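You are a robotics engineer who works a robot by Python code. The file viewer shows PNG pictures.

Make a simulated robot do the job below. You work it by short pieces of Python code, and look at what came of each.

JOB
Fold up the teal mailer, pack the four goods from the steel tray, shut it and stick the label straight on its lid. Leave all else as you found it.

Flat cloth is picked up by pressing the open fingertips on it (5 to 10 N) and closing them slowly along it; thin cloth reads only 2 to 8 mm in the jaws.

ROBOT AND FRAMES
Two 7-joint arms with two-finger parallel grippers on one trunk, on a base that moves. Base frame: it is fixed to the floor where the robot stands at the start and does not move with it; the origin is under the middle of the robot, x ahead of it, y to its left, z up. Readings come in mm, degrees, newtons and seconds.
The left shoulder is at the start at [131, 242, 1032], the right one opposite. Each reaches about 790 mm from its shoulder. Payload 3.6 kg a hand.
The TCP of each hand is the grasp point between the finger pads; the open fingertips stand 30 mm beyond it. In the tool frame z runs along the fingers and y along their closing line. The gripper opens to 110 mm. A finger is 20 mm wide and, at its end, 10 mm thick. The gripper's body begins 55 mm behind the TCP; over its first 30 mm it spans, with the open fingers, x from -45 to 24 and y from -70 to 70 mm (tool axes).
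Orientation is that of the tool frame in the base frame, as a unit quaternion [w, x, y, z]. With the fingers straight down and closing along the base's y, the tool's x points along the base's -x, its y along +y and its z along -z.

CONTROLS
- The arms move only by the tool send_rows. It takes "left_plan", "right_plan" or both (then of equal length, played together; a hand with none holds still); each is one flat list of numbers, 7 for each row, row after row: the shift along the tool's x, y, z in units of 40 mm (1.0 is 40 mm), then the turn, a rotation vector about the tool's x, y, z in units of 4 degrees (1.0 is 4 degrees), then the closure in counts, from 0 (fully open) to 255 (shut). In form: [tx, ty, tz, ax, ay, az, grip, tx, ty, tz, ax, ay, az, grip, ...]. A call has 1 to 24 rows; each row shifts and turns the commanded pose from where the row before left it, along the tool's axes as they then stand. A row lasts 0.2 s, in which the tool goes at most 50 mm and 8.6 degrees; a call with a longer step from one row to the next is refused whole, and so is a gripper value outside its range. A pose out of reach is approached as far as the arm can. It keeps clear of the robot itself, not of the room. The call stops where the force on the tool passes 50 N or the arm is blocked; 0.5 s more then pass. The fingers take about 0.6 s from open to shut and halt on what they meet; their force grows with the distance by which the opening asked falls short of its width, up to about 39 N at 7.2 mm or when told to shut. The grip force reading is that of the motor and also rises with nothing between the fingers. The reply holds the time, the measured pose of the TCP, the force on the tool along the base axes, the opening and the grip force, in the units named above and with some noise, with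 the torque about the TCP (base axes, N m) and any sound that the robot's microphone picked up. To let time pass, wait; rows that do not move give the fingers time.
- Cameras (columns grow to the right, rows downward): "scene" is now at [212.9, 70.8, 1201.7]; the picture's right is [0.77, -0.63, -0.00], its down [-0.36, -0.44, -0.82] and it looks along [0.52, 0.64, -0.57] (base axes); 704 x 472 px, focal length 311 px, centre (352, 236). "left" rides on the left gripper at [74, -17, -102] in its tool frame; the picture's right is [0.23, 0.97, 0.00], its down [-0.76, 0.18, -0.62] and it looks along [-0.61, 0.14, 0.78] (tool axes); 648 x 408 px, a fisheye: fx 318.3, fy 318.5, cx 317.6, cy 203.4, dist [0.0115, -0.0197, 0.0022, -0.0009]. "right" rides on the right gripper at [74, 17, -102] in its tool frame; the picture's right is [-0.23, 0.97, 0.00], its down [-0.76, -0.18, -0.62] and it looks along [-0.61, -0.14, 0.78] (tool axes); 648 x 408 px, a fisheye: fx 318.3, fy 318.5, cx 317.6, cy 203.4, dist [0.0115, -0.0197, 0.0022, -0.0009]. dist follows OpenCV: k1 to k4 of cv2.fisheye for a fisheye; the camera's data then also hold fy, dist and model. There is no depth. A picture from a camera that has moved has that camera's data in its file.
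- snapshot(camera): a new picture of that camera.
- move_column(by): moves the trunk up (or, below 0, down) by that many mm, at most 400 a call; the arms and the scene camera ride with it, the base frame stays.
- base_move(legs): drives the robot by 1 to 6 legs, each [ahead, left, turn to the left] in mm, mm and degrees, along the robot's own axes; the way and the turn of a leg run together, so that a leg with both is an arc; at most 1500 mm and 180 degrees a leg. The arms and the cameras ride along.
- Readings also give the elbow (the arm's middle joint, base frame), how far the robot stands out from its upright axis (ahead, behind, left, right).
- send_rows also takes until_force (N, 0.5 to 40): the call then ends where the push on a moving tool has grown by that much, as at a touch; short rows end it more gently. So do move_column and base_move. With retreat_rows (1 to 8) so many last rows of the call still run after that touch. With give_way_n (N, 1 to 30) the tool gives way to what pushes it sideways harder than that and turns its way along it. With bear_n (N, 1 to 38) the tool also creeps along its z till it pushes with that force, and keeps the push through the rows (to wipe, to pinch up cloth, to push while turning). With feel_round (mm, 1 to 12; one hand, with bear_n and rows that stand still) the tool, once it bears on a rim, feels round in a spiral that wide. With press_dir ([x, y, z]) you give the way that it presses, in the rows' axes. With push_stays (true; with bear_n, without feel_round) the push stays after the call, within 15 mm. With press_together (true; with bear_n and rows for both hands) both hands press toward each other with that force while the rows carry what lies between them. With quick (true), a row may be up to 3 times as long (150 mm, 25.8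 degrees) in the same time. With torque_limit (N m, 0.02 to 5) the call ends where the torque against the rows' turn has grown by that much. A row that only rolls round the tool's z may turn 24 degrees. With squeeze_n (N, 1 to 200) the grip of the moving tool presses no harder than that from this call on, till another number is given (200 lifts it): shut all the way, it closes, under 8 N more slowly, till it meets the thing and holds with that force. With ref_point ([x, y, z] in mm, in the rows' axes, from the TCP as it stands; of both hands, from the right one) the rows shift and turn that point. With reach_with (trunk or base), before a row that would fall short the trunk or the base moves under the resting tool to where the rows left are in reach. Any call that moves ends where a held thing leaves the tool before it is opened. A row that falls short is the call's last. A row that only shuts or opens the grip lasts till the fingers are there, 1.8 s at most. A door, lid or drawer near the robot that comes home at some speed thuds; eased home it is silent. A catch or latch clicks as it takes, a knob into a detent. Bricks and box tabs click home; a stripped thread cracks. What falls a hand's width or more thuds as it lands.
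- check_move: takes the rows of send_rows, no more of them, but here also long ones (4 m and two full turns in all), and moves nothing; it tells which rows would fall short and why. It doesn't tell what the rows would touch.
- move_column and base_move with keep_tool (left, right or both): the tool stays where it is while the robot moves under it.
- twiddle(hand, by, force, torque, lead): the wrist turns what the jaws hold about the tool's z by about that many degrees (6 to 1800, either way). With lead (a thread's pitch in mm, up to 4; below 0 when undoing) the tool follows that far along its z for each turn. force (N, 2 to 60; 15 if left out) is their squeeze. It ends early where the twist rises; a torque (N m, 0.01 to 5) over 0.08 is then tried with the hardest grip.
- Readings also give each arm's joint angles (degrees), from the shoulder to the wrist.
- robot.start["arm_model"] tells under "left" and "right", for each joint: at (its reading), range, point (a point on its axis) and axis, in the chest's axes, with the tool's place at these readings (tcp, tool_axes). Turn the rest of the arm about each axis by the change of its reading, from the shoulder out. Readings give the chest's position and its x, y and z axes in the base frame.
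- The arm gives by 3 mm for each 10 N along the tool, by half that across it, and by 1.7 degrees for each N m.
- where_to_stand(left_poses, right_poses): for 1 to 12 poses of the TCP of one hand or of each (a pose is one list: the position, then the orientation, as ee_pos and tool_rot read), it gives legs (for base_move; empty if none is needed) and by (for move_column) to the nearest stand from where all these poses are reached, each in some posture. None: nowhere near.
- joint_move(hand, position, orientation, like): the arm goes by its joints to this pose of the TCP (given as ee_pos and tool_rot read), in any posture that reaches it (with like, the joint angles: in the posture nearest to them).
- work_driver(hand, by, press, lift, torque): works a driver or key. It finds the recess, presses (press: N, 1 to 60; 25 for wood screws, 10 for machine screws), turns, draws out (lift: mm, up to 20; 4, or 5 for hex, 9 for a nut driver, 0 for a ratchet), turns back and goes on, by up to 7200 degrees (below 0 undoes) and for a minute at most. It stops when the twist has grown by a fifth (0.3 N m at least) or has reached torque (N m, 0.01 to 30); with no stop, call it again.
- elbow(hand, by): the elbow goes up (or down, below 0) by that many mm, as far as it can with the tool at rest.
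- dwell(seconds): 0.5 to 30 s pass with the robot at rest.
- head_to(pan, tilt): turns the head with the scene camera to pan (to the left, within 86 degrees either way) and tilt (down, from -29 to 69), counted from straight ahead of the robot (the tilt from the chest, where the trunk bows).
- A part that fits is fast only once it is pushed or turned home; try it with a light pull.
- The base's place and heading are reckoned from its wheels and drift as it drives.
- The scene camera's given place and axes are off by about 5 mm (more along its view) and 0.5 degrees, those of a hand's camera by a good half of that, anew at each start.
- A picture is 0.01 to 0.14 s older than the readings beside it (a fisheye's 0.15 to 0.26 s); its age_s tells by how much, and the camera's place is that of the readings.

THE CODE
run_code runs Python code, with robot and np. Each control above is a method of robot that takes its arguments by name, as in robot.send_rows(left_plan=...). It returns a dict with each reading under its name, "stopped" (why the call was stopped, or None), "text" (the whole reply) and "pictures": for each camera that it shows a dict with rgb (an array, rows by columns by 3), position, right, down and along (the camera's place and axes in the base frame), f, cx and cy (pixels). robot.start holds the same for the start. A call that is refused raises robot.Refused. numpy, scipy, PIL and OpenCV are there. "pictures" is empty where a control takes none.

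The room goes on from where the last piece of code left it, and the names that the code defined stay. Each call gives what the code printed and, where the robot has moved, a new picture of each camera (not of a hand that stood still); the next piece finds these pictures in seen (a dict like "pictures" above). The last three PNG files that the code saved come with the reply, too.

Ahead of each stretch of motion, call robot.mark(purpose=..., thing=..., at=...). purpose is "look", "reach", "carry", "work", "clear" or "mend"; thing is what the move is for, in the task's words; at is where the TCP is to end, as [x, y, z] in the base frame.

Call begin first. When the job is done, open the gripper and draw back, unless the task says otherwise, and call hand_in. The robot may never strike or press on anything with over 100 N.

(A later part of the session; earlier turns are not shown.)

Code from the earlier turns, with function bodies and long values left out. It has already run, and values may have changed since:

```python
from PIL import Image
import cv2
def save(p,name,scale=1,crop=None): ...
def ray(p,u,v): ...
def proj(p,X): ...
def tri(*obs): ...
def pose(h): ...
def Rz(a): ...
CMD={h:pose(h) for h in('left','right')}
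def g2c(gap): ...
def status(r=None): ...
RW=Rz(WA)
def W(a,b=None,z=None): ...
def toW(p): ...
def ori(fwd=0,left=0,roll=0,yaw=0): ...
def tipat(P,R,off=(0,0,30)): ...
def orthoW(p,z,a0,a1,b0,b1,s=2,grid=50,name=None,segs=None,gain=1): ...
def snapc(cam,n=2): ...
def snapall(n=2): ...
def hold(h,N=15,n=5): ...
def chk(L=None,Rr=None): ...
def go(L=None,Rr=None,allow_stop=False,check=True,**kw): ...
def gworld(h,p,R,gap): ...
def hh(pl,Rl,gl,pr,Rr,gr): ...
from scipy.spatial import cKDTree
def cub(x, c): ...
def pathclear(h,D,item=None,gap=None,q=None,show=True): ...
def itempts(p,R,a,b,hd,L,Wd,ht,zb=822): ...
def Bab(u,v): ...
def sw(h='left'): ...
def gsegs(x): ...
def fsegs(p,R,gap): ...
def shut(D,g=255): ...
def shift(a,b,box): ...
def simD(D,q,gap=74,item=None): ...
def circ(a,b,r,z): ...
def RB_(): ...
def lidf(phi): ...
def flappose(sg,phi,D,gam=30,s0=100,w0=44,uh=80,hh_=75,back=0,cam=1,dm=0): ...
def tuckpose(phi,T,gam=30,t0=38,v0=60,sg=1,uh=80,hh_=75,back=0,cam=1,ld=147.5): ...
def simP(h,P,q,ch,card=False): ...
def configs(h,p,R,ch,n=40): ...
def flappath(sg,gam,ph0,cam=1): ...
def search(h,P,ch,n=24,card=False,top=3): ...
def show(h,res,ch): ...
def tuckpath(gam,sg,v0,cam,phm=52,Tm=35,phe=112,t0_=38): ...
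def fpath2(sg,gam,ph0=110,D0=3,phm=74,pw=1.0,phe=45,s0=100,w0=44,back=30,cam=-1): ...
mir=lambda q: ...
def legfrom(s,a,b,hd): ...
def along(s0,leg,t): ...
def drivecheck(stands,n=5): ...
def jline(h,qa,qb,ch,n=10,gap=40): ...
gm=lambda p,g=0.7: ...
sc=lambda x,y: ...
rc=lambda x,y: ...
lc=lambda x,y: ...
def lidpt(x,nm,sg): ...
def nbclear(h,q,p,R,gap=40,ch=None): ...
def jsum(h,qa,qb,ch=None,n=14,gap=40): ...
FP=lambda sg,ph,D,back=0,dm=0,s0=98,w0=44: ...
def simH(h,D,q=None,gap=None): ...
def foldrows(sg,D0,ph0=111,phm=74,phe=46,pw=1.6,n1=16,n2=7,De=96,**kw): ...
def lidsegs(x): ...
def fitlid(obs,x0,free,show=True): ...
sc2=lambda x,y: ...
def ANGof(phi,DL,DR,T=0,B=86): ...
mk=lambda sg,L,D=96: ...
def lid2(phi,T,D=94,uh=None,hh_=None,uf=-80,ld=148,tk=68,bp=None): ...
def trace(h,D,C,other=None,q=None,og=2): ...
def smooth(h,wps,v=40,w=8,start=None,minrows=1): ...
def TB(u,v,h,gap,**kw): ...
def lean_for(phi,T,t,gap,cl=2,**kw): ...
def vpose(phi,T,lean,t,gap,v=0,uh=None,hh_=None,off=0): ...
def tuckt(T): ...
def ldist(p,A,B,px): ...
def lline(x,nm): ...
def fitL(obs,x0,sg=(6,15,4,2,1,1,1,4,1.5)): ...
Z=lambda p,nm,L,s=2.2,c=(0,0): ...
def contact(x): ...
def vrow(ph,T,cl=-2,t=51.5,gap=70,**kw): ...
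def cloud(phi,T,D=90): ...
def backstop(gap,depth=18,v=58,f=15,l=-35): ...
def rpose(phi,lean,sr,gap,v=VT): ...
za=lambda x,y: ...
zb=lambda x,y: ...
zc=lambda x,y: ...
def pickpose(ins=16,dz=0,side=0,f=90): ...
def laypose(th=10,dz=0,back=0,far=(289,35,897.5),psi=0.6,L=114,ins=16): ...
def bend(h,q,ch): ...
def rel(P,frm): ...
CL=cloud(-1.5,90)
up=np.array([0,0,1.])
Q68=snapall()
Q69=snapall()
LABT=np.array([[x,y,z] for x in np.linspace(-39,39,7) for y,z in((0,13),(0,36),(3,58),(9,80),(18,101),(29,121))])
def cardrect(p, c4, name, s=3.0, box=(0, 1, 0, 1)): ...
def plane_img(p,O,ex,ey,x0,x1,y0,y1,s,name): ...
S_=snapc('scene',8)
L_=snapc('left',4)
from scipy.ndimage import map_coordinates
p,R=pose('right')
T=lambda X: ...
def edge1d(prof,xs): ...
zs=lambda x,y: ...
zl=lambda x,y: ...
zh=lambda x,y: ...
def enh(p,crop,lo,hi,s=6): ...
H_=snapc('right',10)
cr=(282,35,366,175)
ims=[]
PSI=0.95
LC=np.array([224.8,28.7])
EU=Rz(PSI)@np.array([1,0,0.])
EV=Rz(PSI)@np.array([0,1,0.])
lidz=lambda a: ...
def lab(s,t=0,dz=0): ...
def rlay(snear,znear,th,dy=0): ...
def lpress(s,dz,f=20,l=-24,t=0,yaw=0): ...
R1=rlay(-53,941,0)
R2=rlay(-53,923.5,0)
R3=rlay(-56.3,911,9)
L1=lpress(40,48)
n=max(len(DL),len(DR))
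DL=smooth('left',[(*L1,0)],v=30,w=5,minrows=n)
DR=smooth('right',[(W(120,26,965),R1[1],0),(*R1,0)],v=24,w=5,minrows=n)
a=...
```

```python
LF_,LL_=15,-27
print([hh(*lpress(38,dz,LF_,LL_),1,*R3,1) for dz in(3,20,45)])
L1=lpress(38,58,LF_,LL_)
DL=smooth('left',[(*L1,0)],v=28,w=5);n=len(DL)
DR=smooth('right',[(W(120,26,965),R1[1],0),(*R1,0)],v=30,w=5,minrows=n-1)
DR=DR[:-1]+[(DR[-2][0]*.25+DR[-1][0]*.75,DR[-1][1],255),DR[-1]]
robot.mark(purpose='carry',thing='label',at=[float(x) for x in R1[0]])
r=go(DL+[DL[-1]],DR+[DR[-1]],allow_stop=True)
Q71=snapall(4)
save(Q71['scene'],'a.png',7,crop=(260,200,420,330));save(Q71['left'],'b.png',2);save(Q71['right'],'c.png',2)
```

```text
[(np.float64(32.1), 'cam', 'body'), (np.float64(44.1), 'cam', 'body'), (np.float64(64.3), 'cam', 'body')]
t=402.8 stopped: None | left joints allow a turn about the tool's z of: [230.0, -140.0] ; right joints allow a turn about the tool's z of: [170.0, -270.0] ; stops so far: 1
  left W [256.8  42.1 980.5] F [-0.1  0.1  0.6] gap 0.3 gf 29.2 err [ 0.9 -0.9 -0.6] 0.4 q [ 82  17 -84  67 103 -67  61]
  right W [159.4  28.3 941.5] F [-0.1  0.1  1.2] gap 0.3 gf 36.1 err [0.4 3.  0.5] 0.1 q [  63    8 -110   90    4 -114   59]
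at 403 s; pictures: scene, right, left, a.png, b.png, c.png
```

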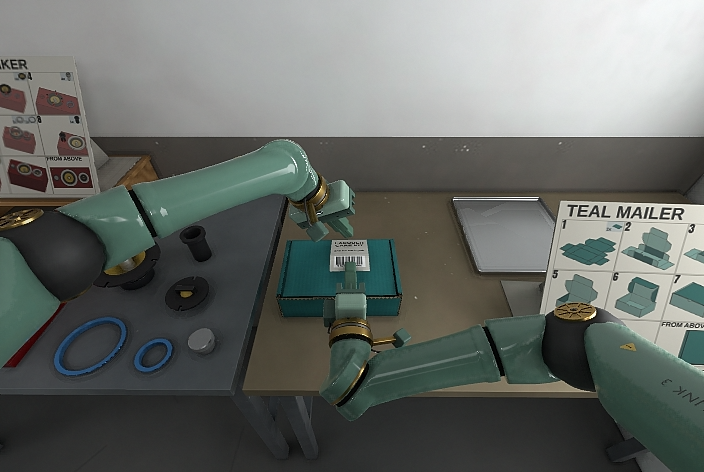

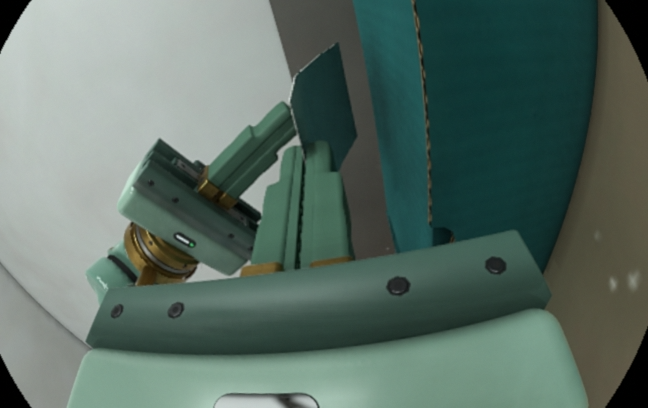

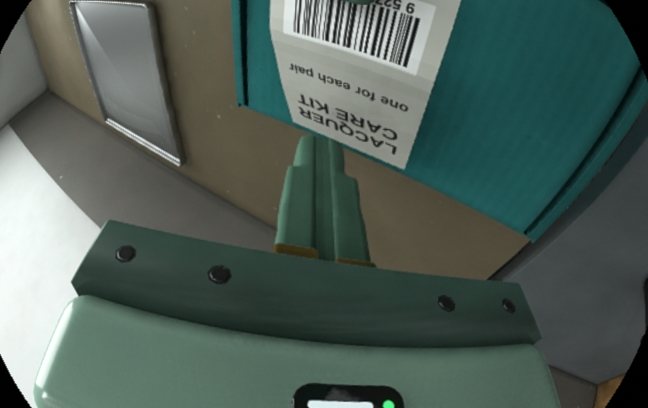

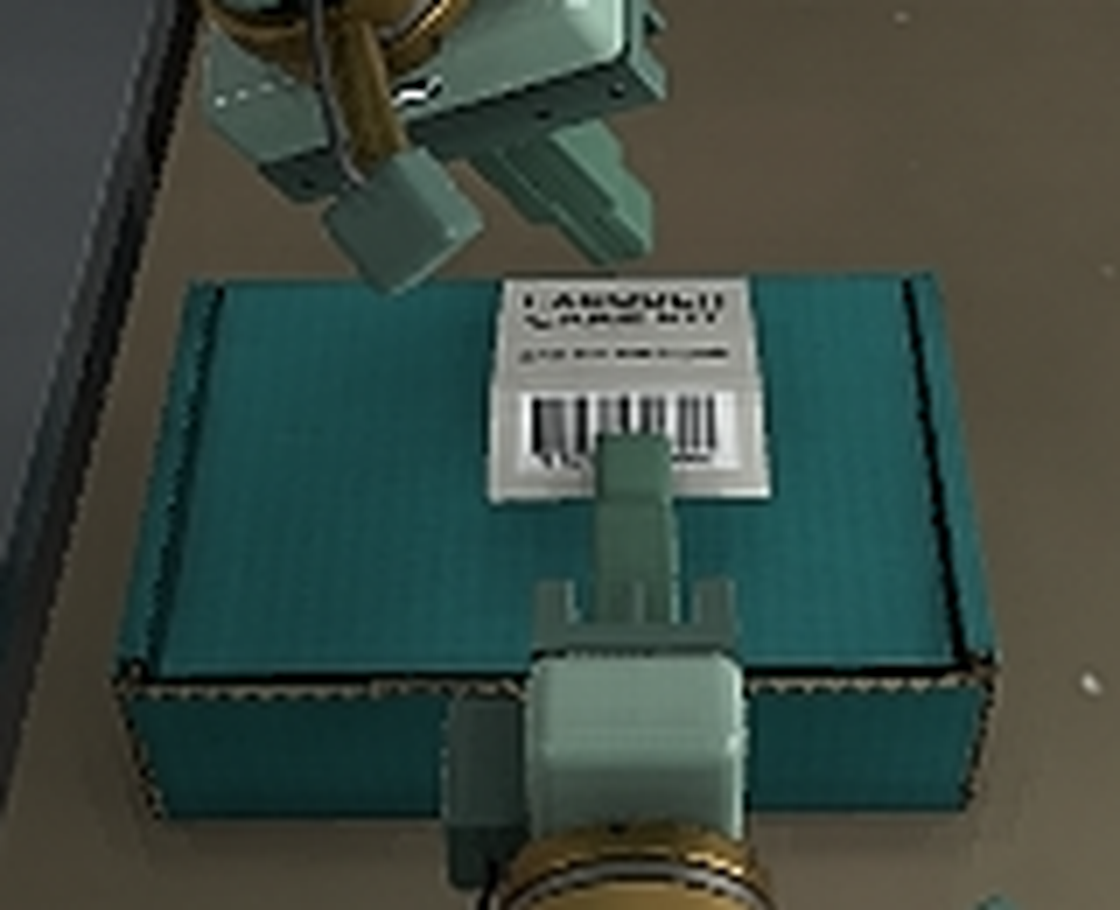

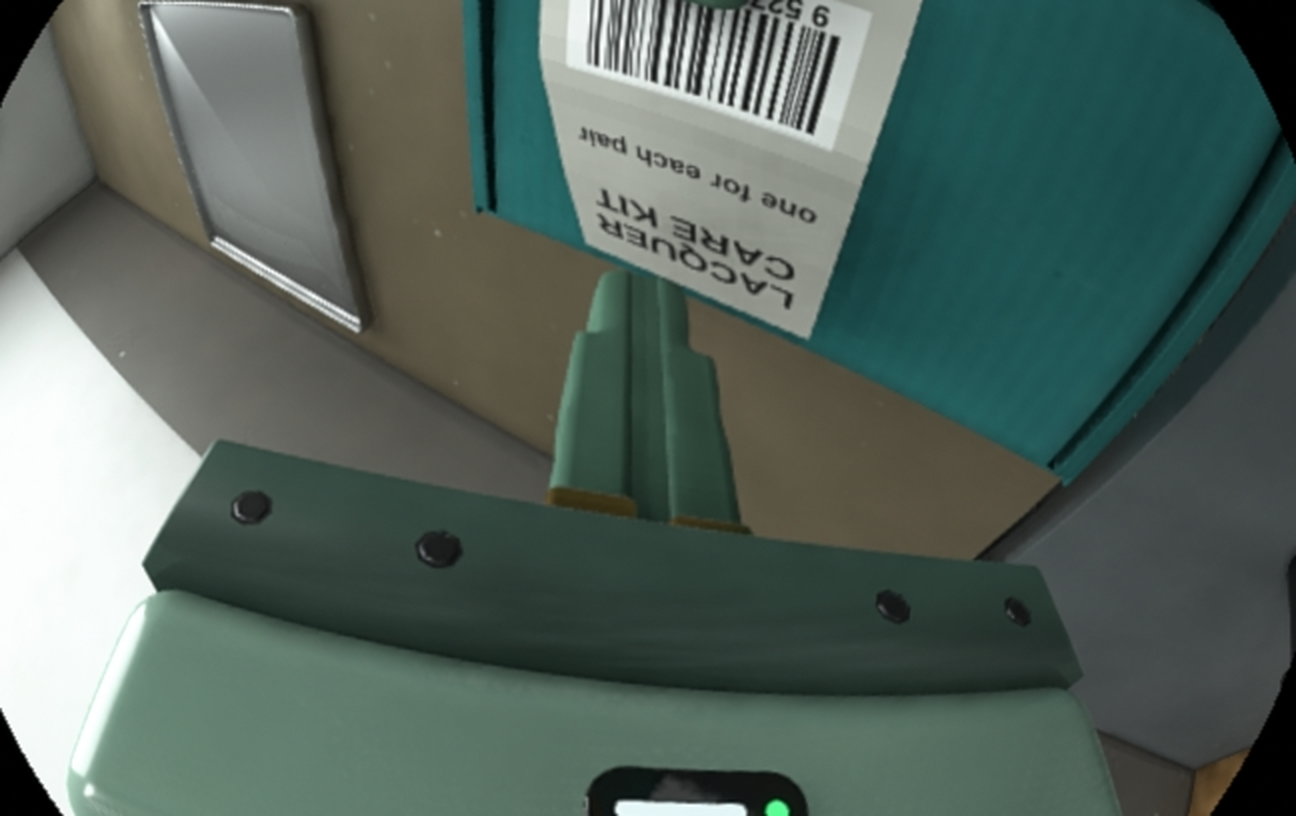

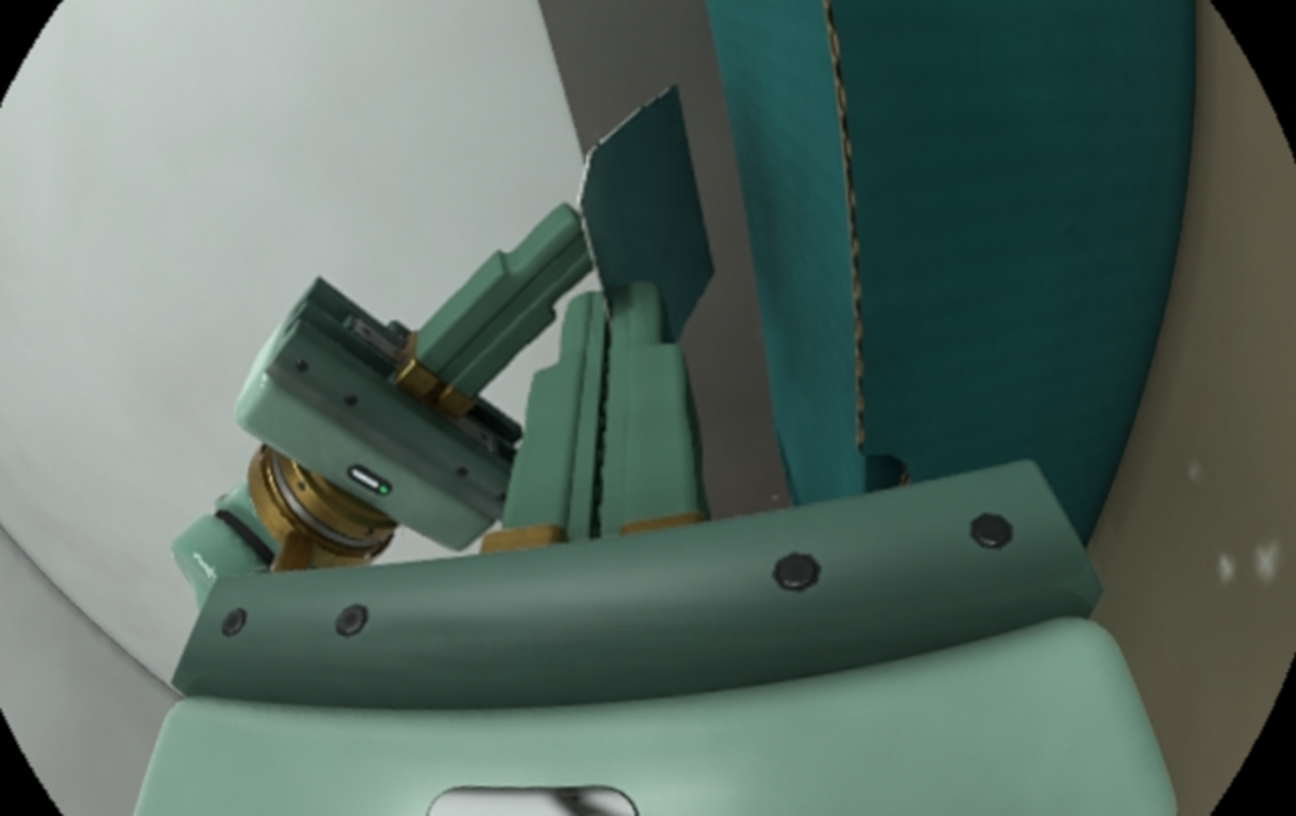

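```python
S_,L_,H_=Q71['scene'],Q71['left'],Q71['right']
zs=lambda x,y:(S_,260+x/7-.5,200+y/7-.5);zl=lambda x,y:(L_,x/2-.5,y/2-.5);zh=lambda x,y:(H_,x/2-.5,y/2-.5)
p,R=pose('right')
for k,o in {'far R':[zs(749,278),zl(586,243),zh(678,86)],'far L':[zs(504,279),zl(809,339),zh(714,271)],'box BL':[zs(187,283),zl(1066,486)],'box BR':[zs(935,273),zl(476,212)]}.items():
    X,e=tri(*o);print(k,toW(X),'tool',T(X),e)
def edgefit(p,z,pts,dirn,half=5,ch=0,ref=None):
    out=[]
    for a,b in pts:
        ts=np.arange(-half,half+.01,.25);X=np.array([W(a+dirn[0]*t,b+dirn[1]*t,z) for t in ts]);uv=proj(p,X)
        im=p['rgb'].astype(float);f=im[...,0] if ch==0 else im[...,0]-im[...,2]
        pr=map_coordinates(f,[uv[:,1],uv[:,0]],order=1);d=np.abs(np.gradient(pr));w=np.clip(d-d.max()*.4,0,None);t=(w*ts).sum()/w.sum();out.append((a+dirn[0]*t,b+dirn[1]*t))
    return np.array(out)
e1=edgefit(L_,898.3,[(301,b) for b in list(np.arange(-50,-25,4))+list(np.arange(75,150,4))],(1,0),4,1);c=np.polyfit(e1[:,1],e1[:,0],1);print('lid back edge: yaw %.2f a@30 %.1f'%(-np.degrees(np.arctan(c[0])),np.polyval(c,30)))
e2=edgefit(L_,916,[(281.5,b) for b in np.arange(-2,64,3)],(1,0),2.5,0);c=np.polyfit(e2[:,1],e2[:,0],1);print('label far edge: yaw %.2f a@30 %.1f'%(-np.degrees(np.arctan(c[0])),np.polyval(c,30)),np.round(e2[:,0],1))
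orthoW(L_,916,180,320,-80,180,s=4.5,name='a.png',gain=1.2);orthoW(L_,898.3,180,320,-80,180,s=4.5,name='b.png',gain=1.2)
print(np.degrees(np.arctan2((RW.T@R)[1,2],(RW.T@R)[0,2])))
```

```text
far R [280.3  -7.  916.1] tool [ 36.9  25.5 120.4] [2.6, 1.0, 3.6]
far L [279.3  67.7 916.2] tool [-37.9  25.5 120.3] [1.7, 0.9, 2.1]
box BL [304.6 173.  892.4] tool [-142.8   49.4  146.9] [0.4, 0.4]
box BR [305.5 -71.9 895.6] tool [102.1  45.9 144.7] [0.7, 0.7]
lid back edge: yaw 1.12 a@30 300.2
label far edge: yaw 1.26 a@30 281.0 [281.5 281.5 281.4 281.4 281.7 281.4 281.3 281.4 281.2 281.4 281.2 281.1 281.2 281.  281.2 280.9 280.6 280.7 280.4 280.5 280.2 279.9]
0.7208070996451943
at 403 s; pictures: a.png, b.png
```

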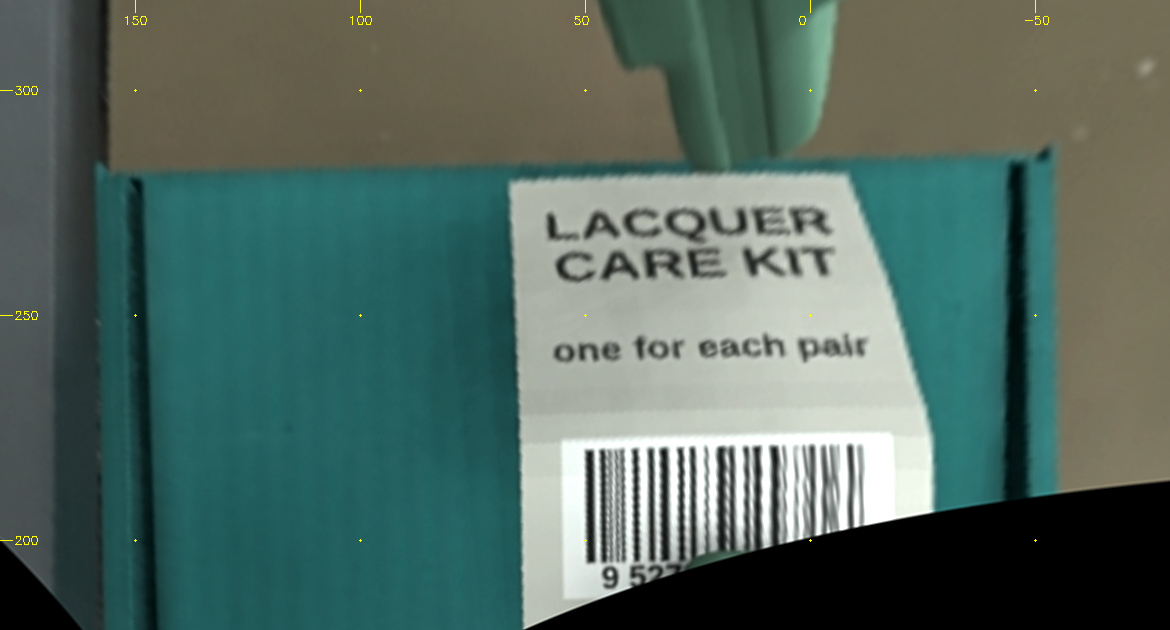

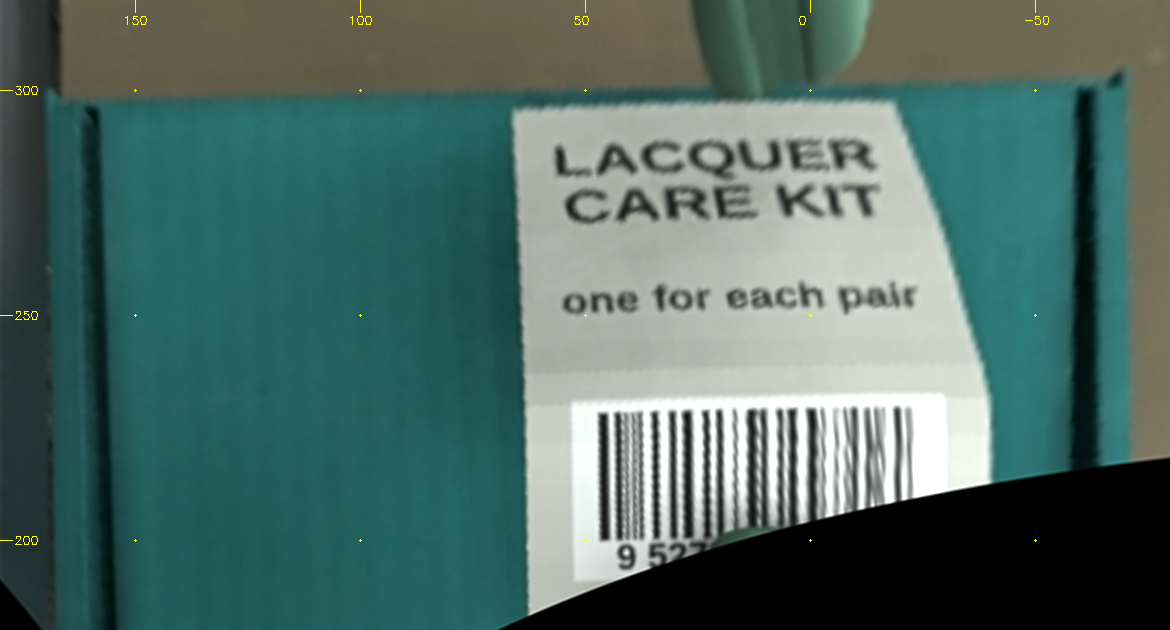

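```python
R2=rlay(-53,923.5,0);R3=rlay(-55.7,911.3,9)
DR=smooth('right',[(*R2,0),(*R3,0)],v=6,w=2.2)
L2=lpress(44,24,LF_,LL_,t=-6)
DL=smooth('left',[(*L2,0)],v=28,w=5,minrows=len(DR))
print(len(DR),min(hh(a[0],a[1],1,b[0],b[1],1)[0] for a,b in zip(DL,DR)))
robot.mark(purpose='carry',thing='label',at=[float(x) for x in R3[0]])
r=go(DL+[DL[-1]],DR+[DR[-1]],allow_stop=True,until_force=6)
Q72=snapall(3)
save(Q72['scene'],'a.png',7,crop=(260,200,420,330));save(Q72['left'],'b.png',2);save(Q72['right'],'c.png',2)
```

```text
8 48.6
t=405.1 stopped: None | left joints allow a turn about the tool's z of: [230.0, -120.0] ; right joints allow a turn about the tool's z of: [170.0, -260.0] ; stops so far: 1
  left W [262.6  37.4 947.9] F [-0.1  0.4 -0.6] gap 0.3 gf 29.3 err [0.6 0.3 0.7] 0.4 q [ 78  14 -83  61 101 -64  57]
  right W [156.3  26.5 915.1] F [-0.6  1.1  0.2] gap 0.3 gf 36.0 err [-0.2  1.2  1.8] 0.2 q [  62    9 -109   90    9 -108   55]
at 405 s; pictures: scene, right, left, a.png, b.png, c.png
```

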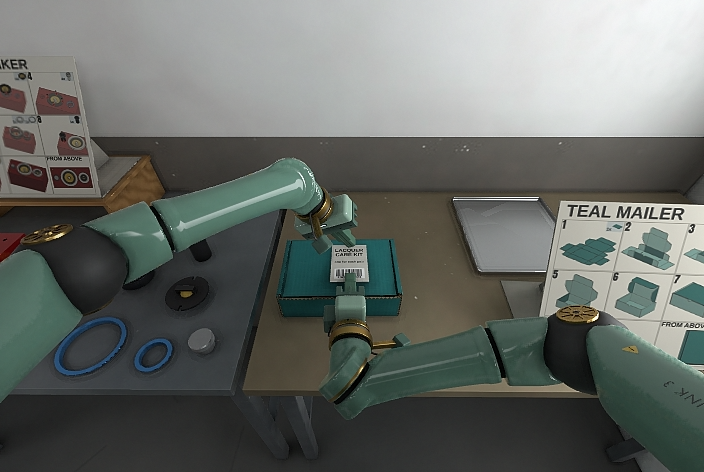

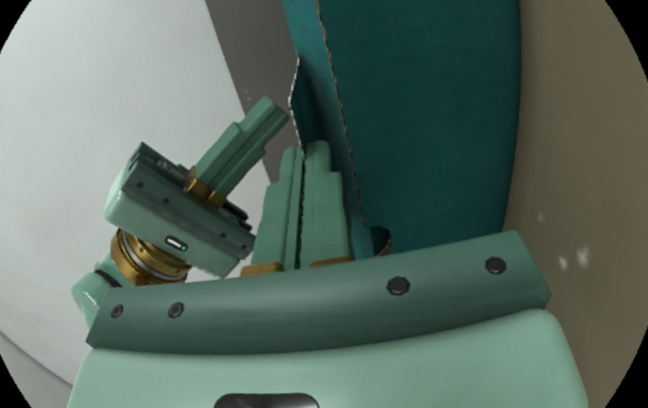

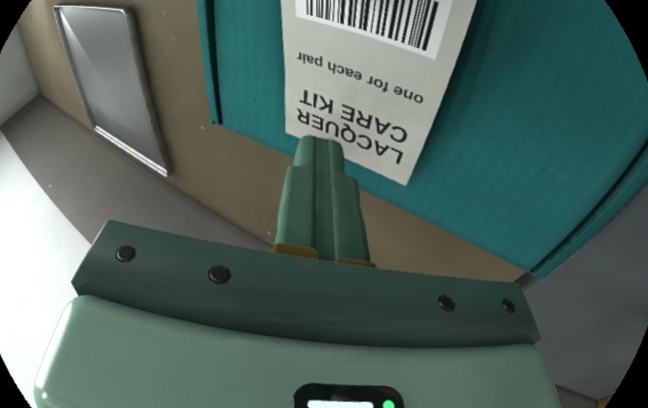

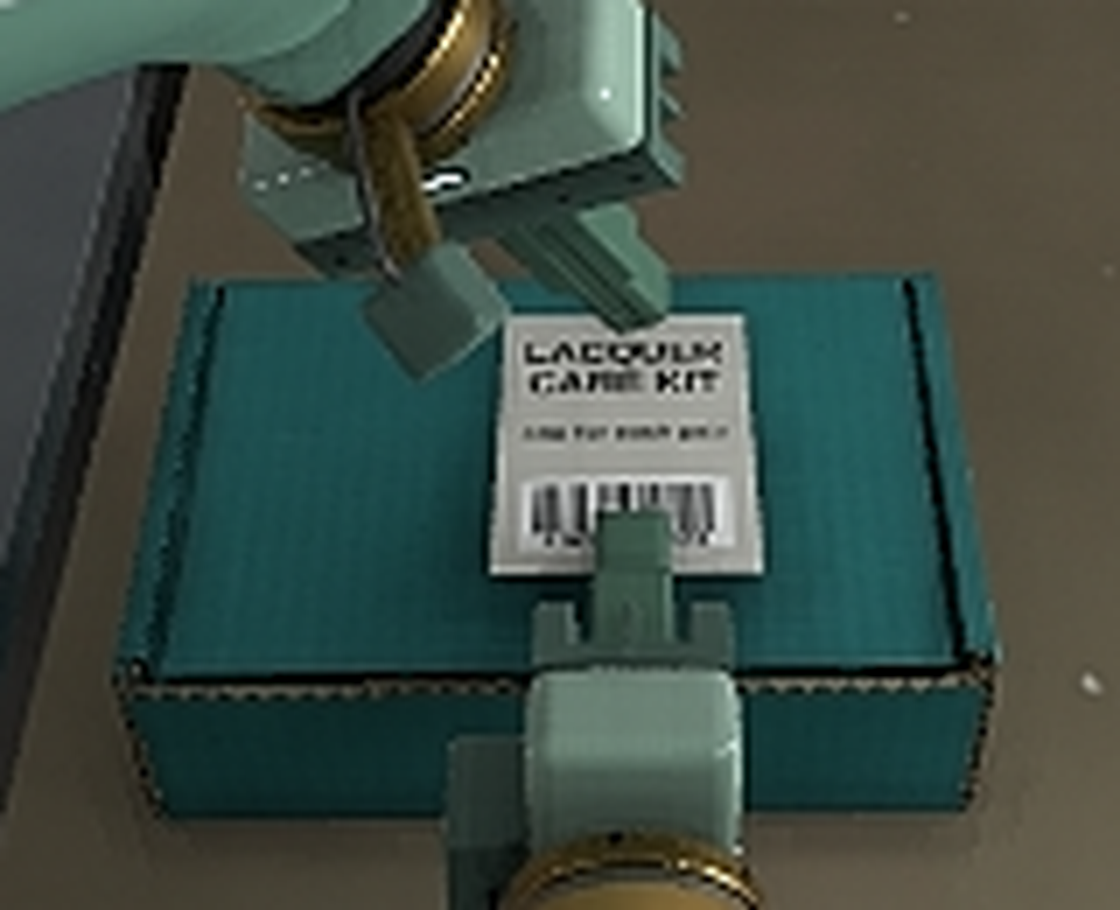

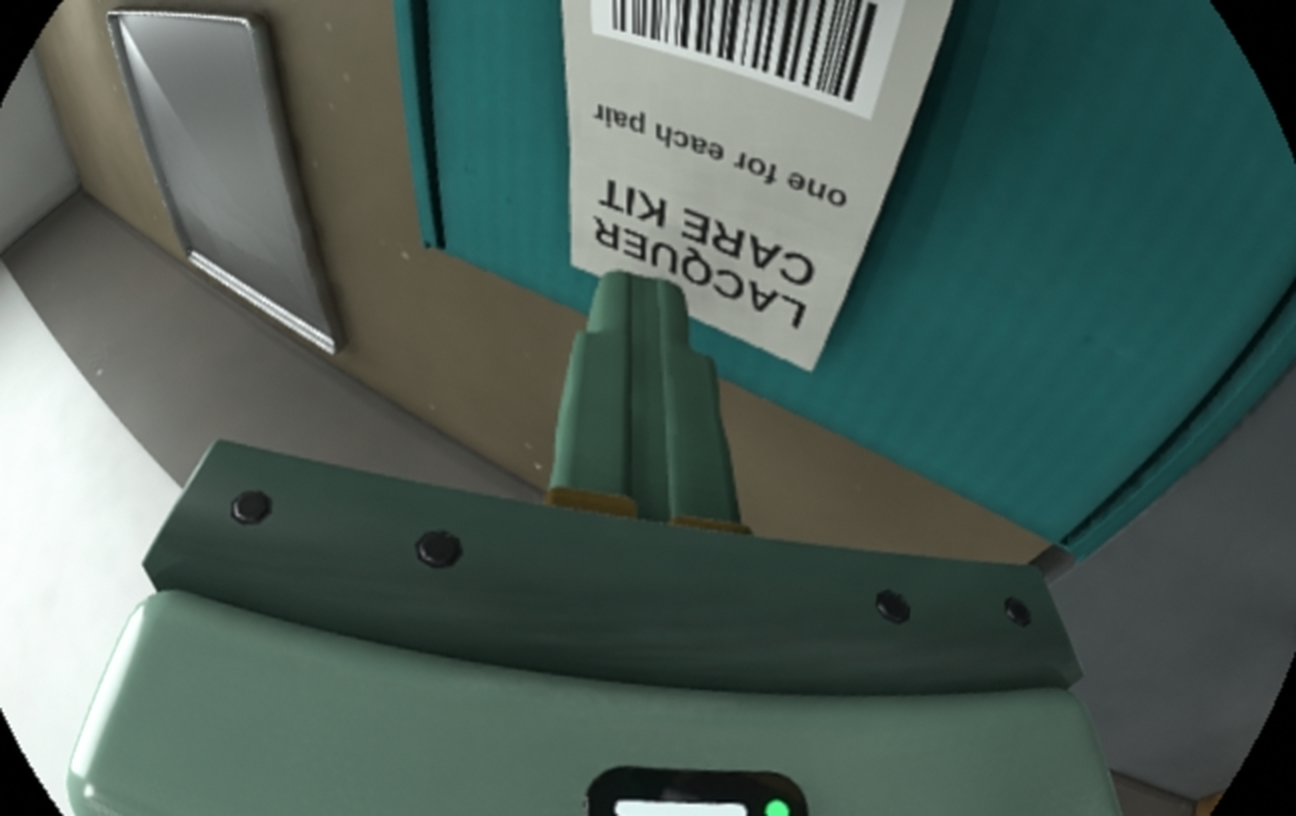

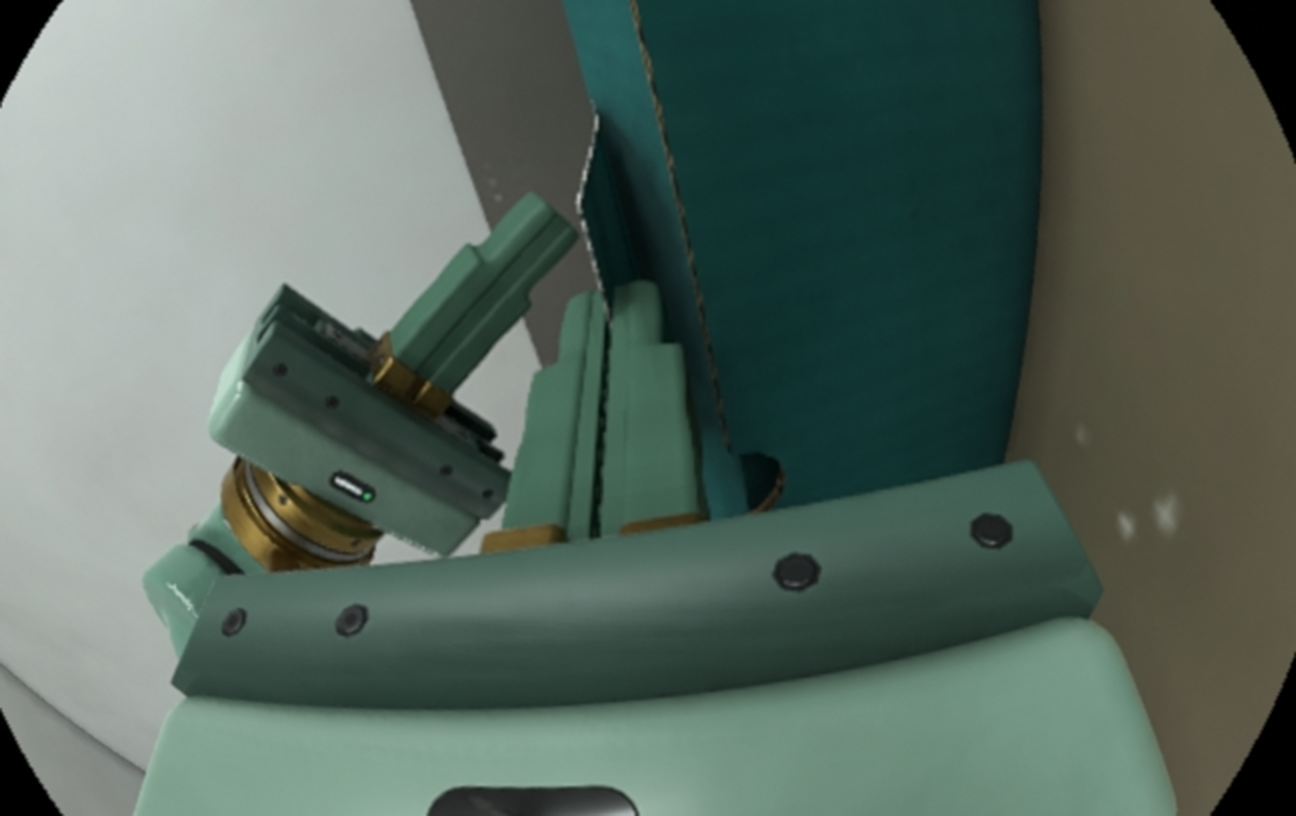

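```python
L_=Q72['left']
e1=edgefit(L_,898.3,[(301,b) for b in list(np.arange(-50,-10,4))+list(np.arange(50,150,4))],(1,0),4,1);c=np.polyfit(e1[:,1],e1[:,0],1);print('lid back edge: yaw %.2f a@30 %.1f'%(-np.degrees(np.arctan(c[0])),np.polyval(c,30)))
e2=edgefit(L_,898.3,[(281.5,b) for b in list(np.arange(-6,3,2))+list(np.arange(42,64,2))],(1,0),4,0);c=np.polyfit(e2[:,1],e2[:,0],1);print('label far edge: yaw %.2f a@30 %.1f'%(-np.degrees(np.arctan(c[0])),np.polyval(c,30)),np.round(e2[:,0],1))
orthoW(L_,898.3,180,320,-80,180,s=4.5,name='a.png',gain=1.2)
```

```text
lid back edge: yaw 0.99 a@30 299.2
label far edge: yaw 1.13 a@30 281.8 [282.6 282.6 282.3 282.2 282.3 281.5 281.6 281.4 281.3 281.5 281.6 281.2 281.3 281.3 281.1 281. ]
at 405 s; pictures: a.png
```

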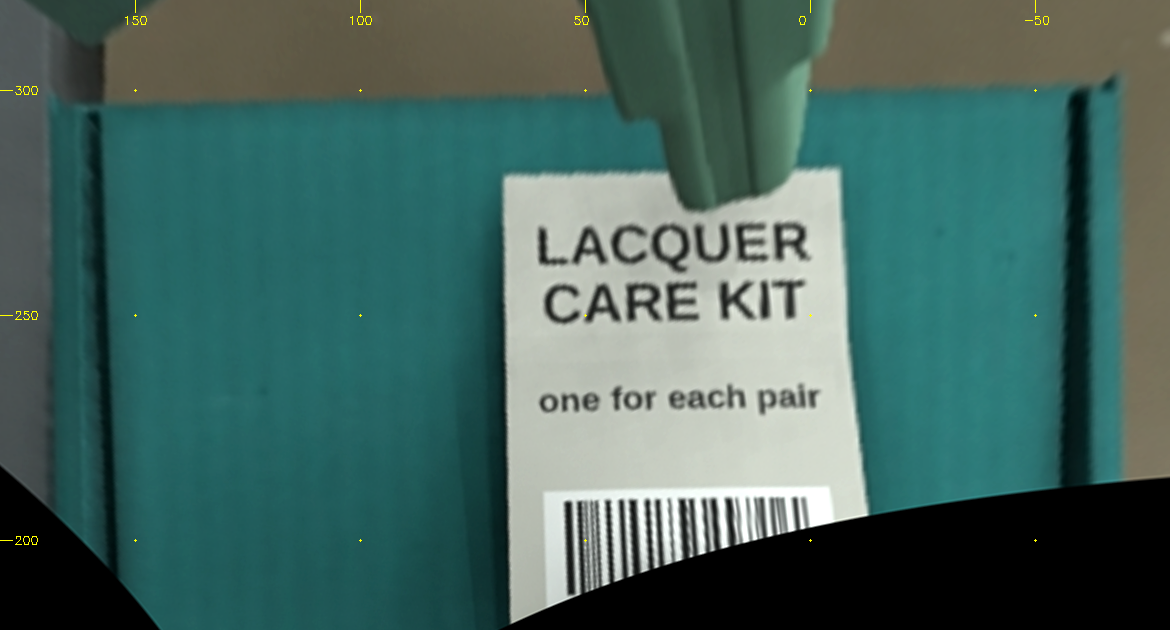

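```python
p0,R0=CMD['left']
DL=[(p0-up*d,R0,255) for d in(5,10,14,16.5,18.5,20.5,22.5,24.5,26)]
robot.mark(purpose='work',thing='label',at=[float(x) for x in p0-up*19])
r=go(DL,None,allow_stop=True,until_force=4)
r=hold('left',9,4);status(r)
Q73=snapall(2)
save(Q73['left'],'b.png',2);save(Q73['right'],'c.png',2)
```

```text
t=407.1 stopped: stopped in row 8 (left hand): the force on the tool changed by as much as was asked; the commanded pose now lies on the row's line, as far along as the tool got | left joints allow a turn about the tool's z of: [220.0, -120.0] ; stops so far: 1 ; stopped in row 8 (left hand): the force on the tool changed by as much as was asked; the commanded pose now lies on the row's line, as far along as the tool got
  left W [261.1  38.4 929.7] F [-1.   0.3  2.6] gap 0.3 gf 29.4 err [0. 0. 0.] 0.2 q [ 76  13 -83  58 100 -63  54]
  right W [156.2  26.4 915. ] F [ 1.2 -0.1 -0.2] gap 0.3 gf 36.3 err [-0.3  1.1  1.7] 0.2 q [  62    9 -109   90    9 -108   55]
t=408.1 stopped: None | left joints allow a turn about the tool's z of: [220.0, -120.0] ; stops so far: 1
  left W [260.8  39.2 928.8] F [ 0.7 -0.7  8.4] gap 0.3 gf 29.5 err [0. 0. 0.] 0.3 q [ 76  13 -83  59 100 -62  54]
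  right W [156.2  26.4 915. ] F [0.7 0.4 0.8] gap 0.3 gf 36.3 err [-0.3  1.1  1.7] 0.1 q [  62    9 -109   90    9 -108   55]
at 408 s; pictures: scene, left, b.png, c.png
```

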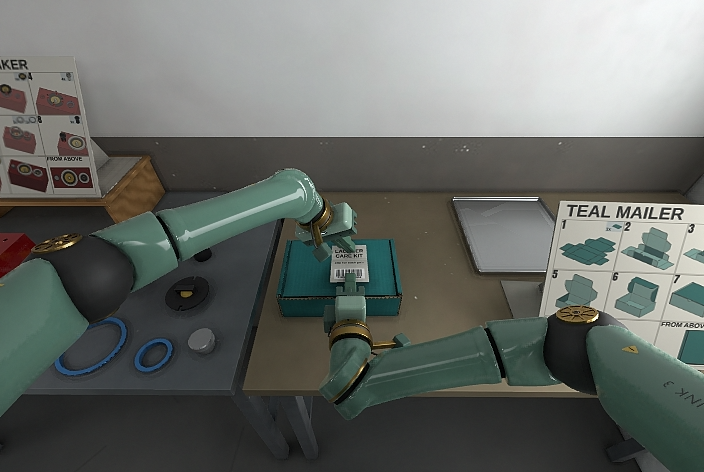

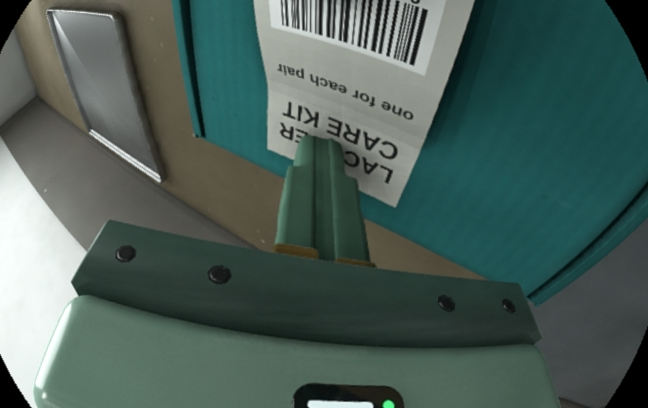

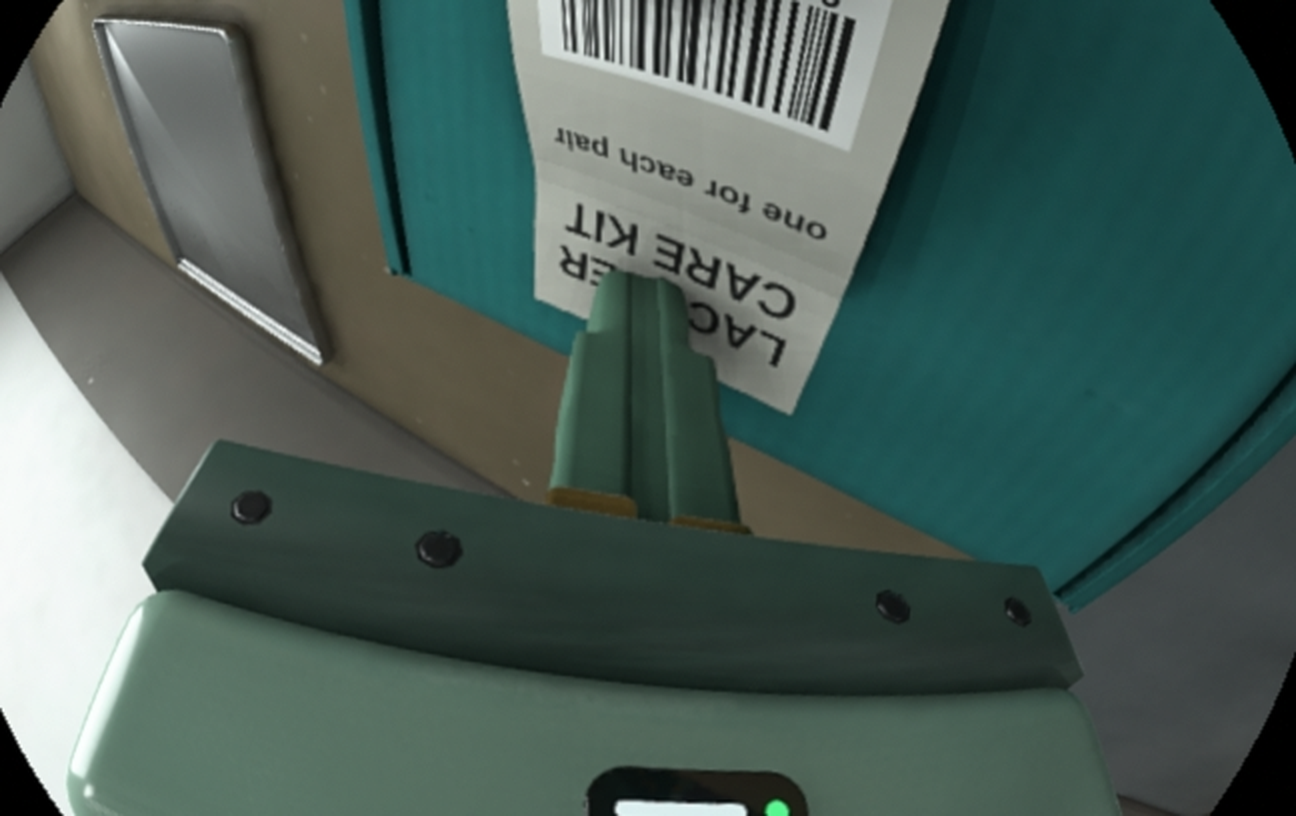

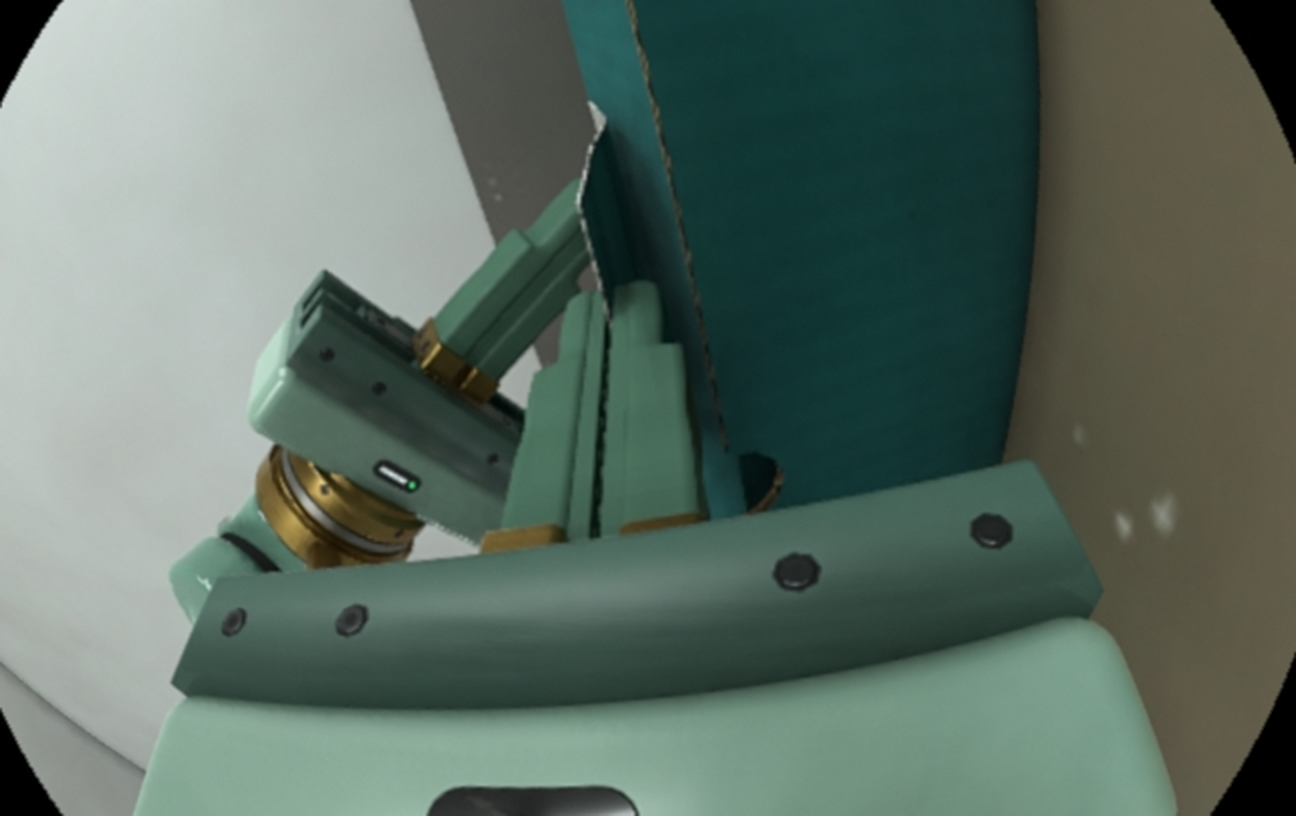

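```python
p0,R0=CMD['right'];zb_=-R0[:,2];yu=-R0[:,1]
DR=[(p0+yu*1.5,R0,g2c(4)),(p0+yu*2.5,R0,g2c(7)),(p0+yu*2.5,R0,g2c(7))]+[(p0+yu*2.5+zb_*d,R0,g2c(7)) for d in(4,10,18,28,40)]
robot.mark(purpose='clear',thing='label',at=[float(x) for x in DR[-1][0]])
r=go(None,DR,allow_stop=True)
Q74=snapall(2)
save(Q74['scene'],'a.png',7,crop=(260,200,420,330));save(Q74['left'],'b.png',2);save(Q74['right'],'c.png',2)
```

```text
t=410.5 stopped: None | right joints allow a turn about the tool's z of: [180.0, -270.0] ; stops so far: 1
  left W [260.7  39.3 928.8] F [ 1.  -1.6  8.5] gap 0.3 gf 29.0 err [-0.1  0.1  0. ] 0.5 q [ 76  13 -83  59 100 -62  54]
  right W [117.1  26.6 922.6] F [-0.3 -1.  -0.2] gap 6.0 gf 0.0 err [-0.3  1.8  0.6] 0.1 q [  58   11 -106   98    8 -116   54]
at 411 s; pictures: scene, right, a.png, b.png, c.png
```

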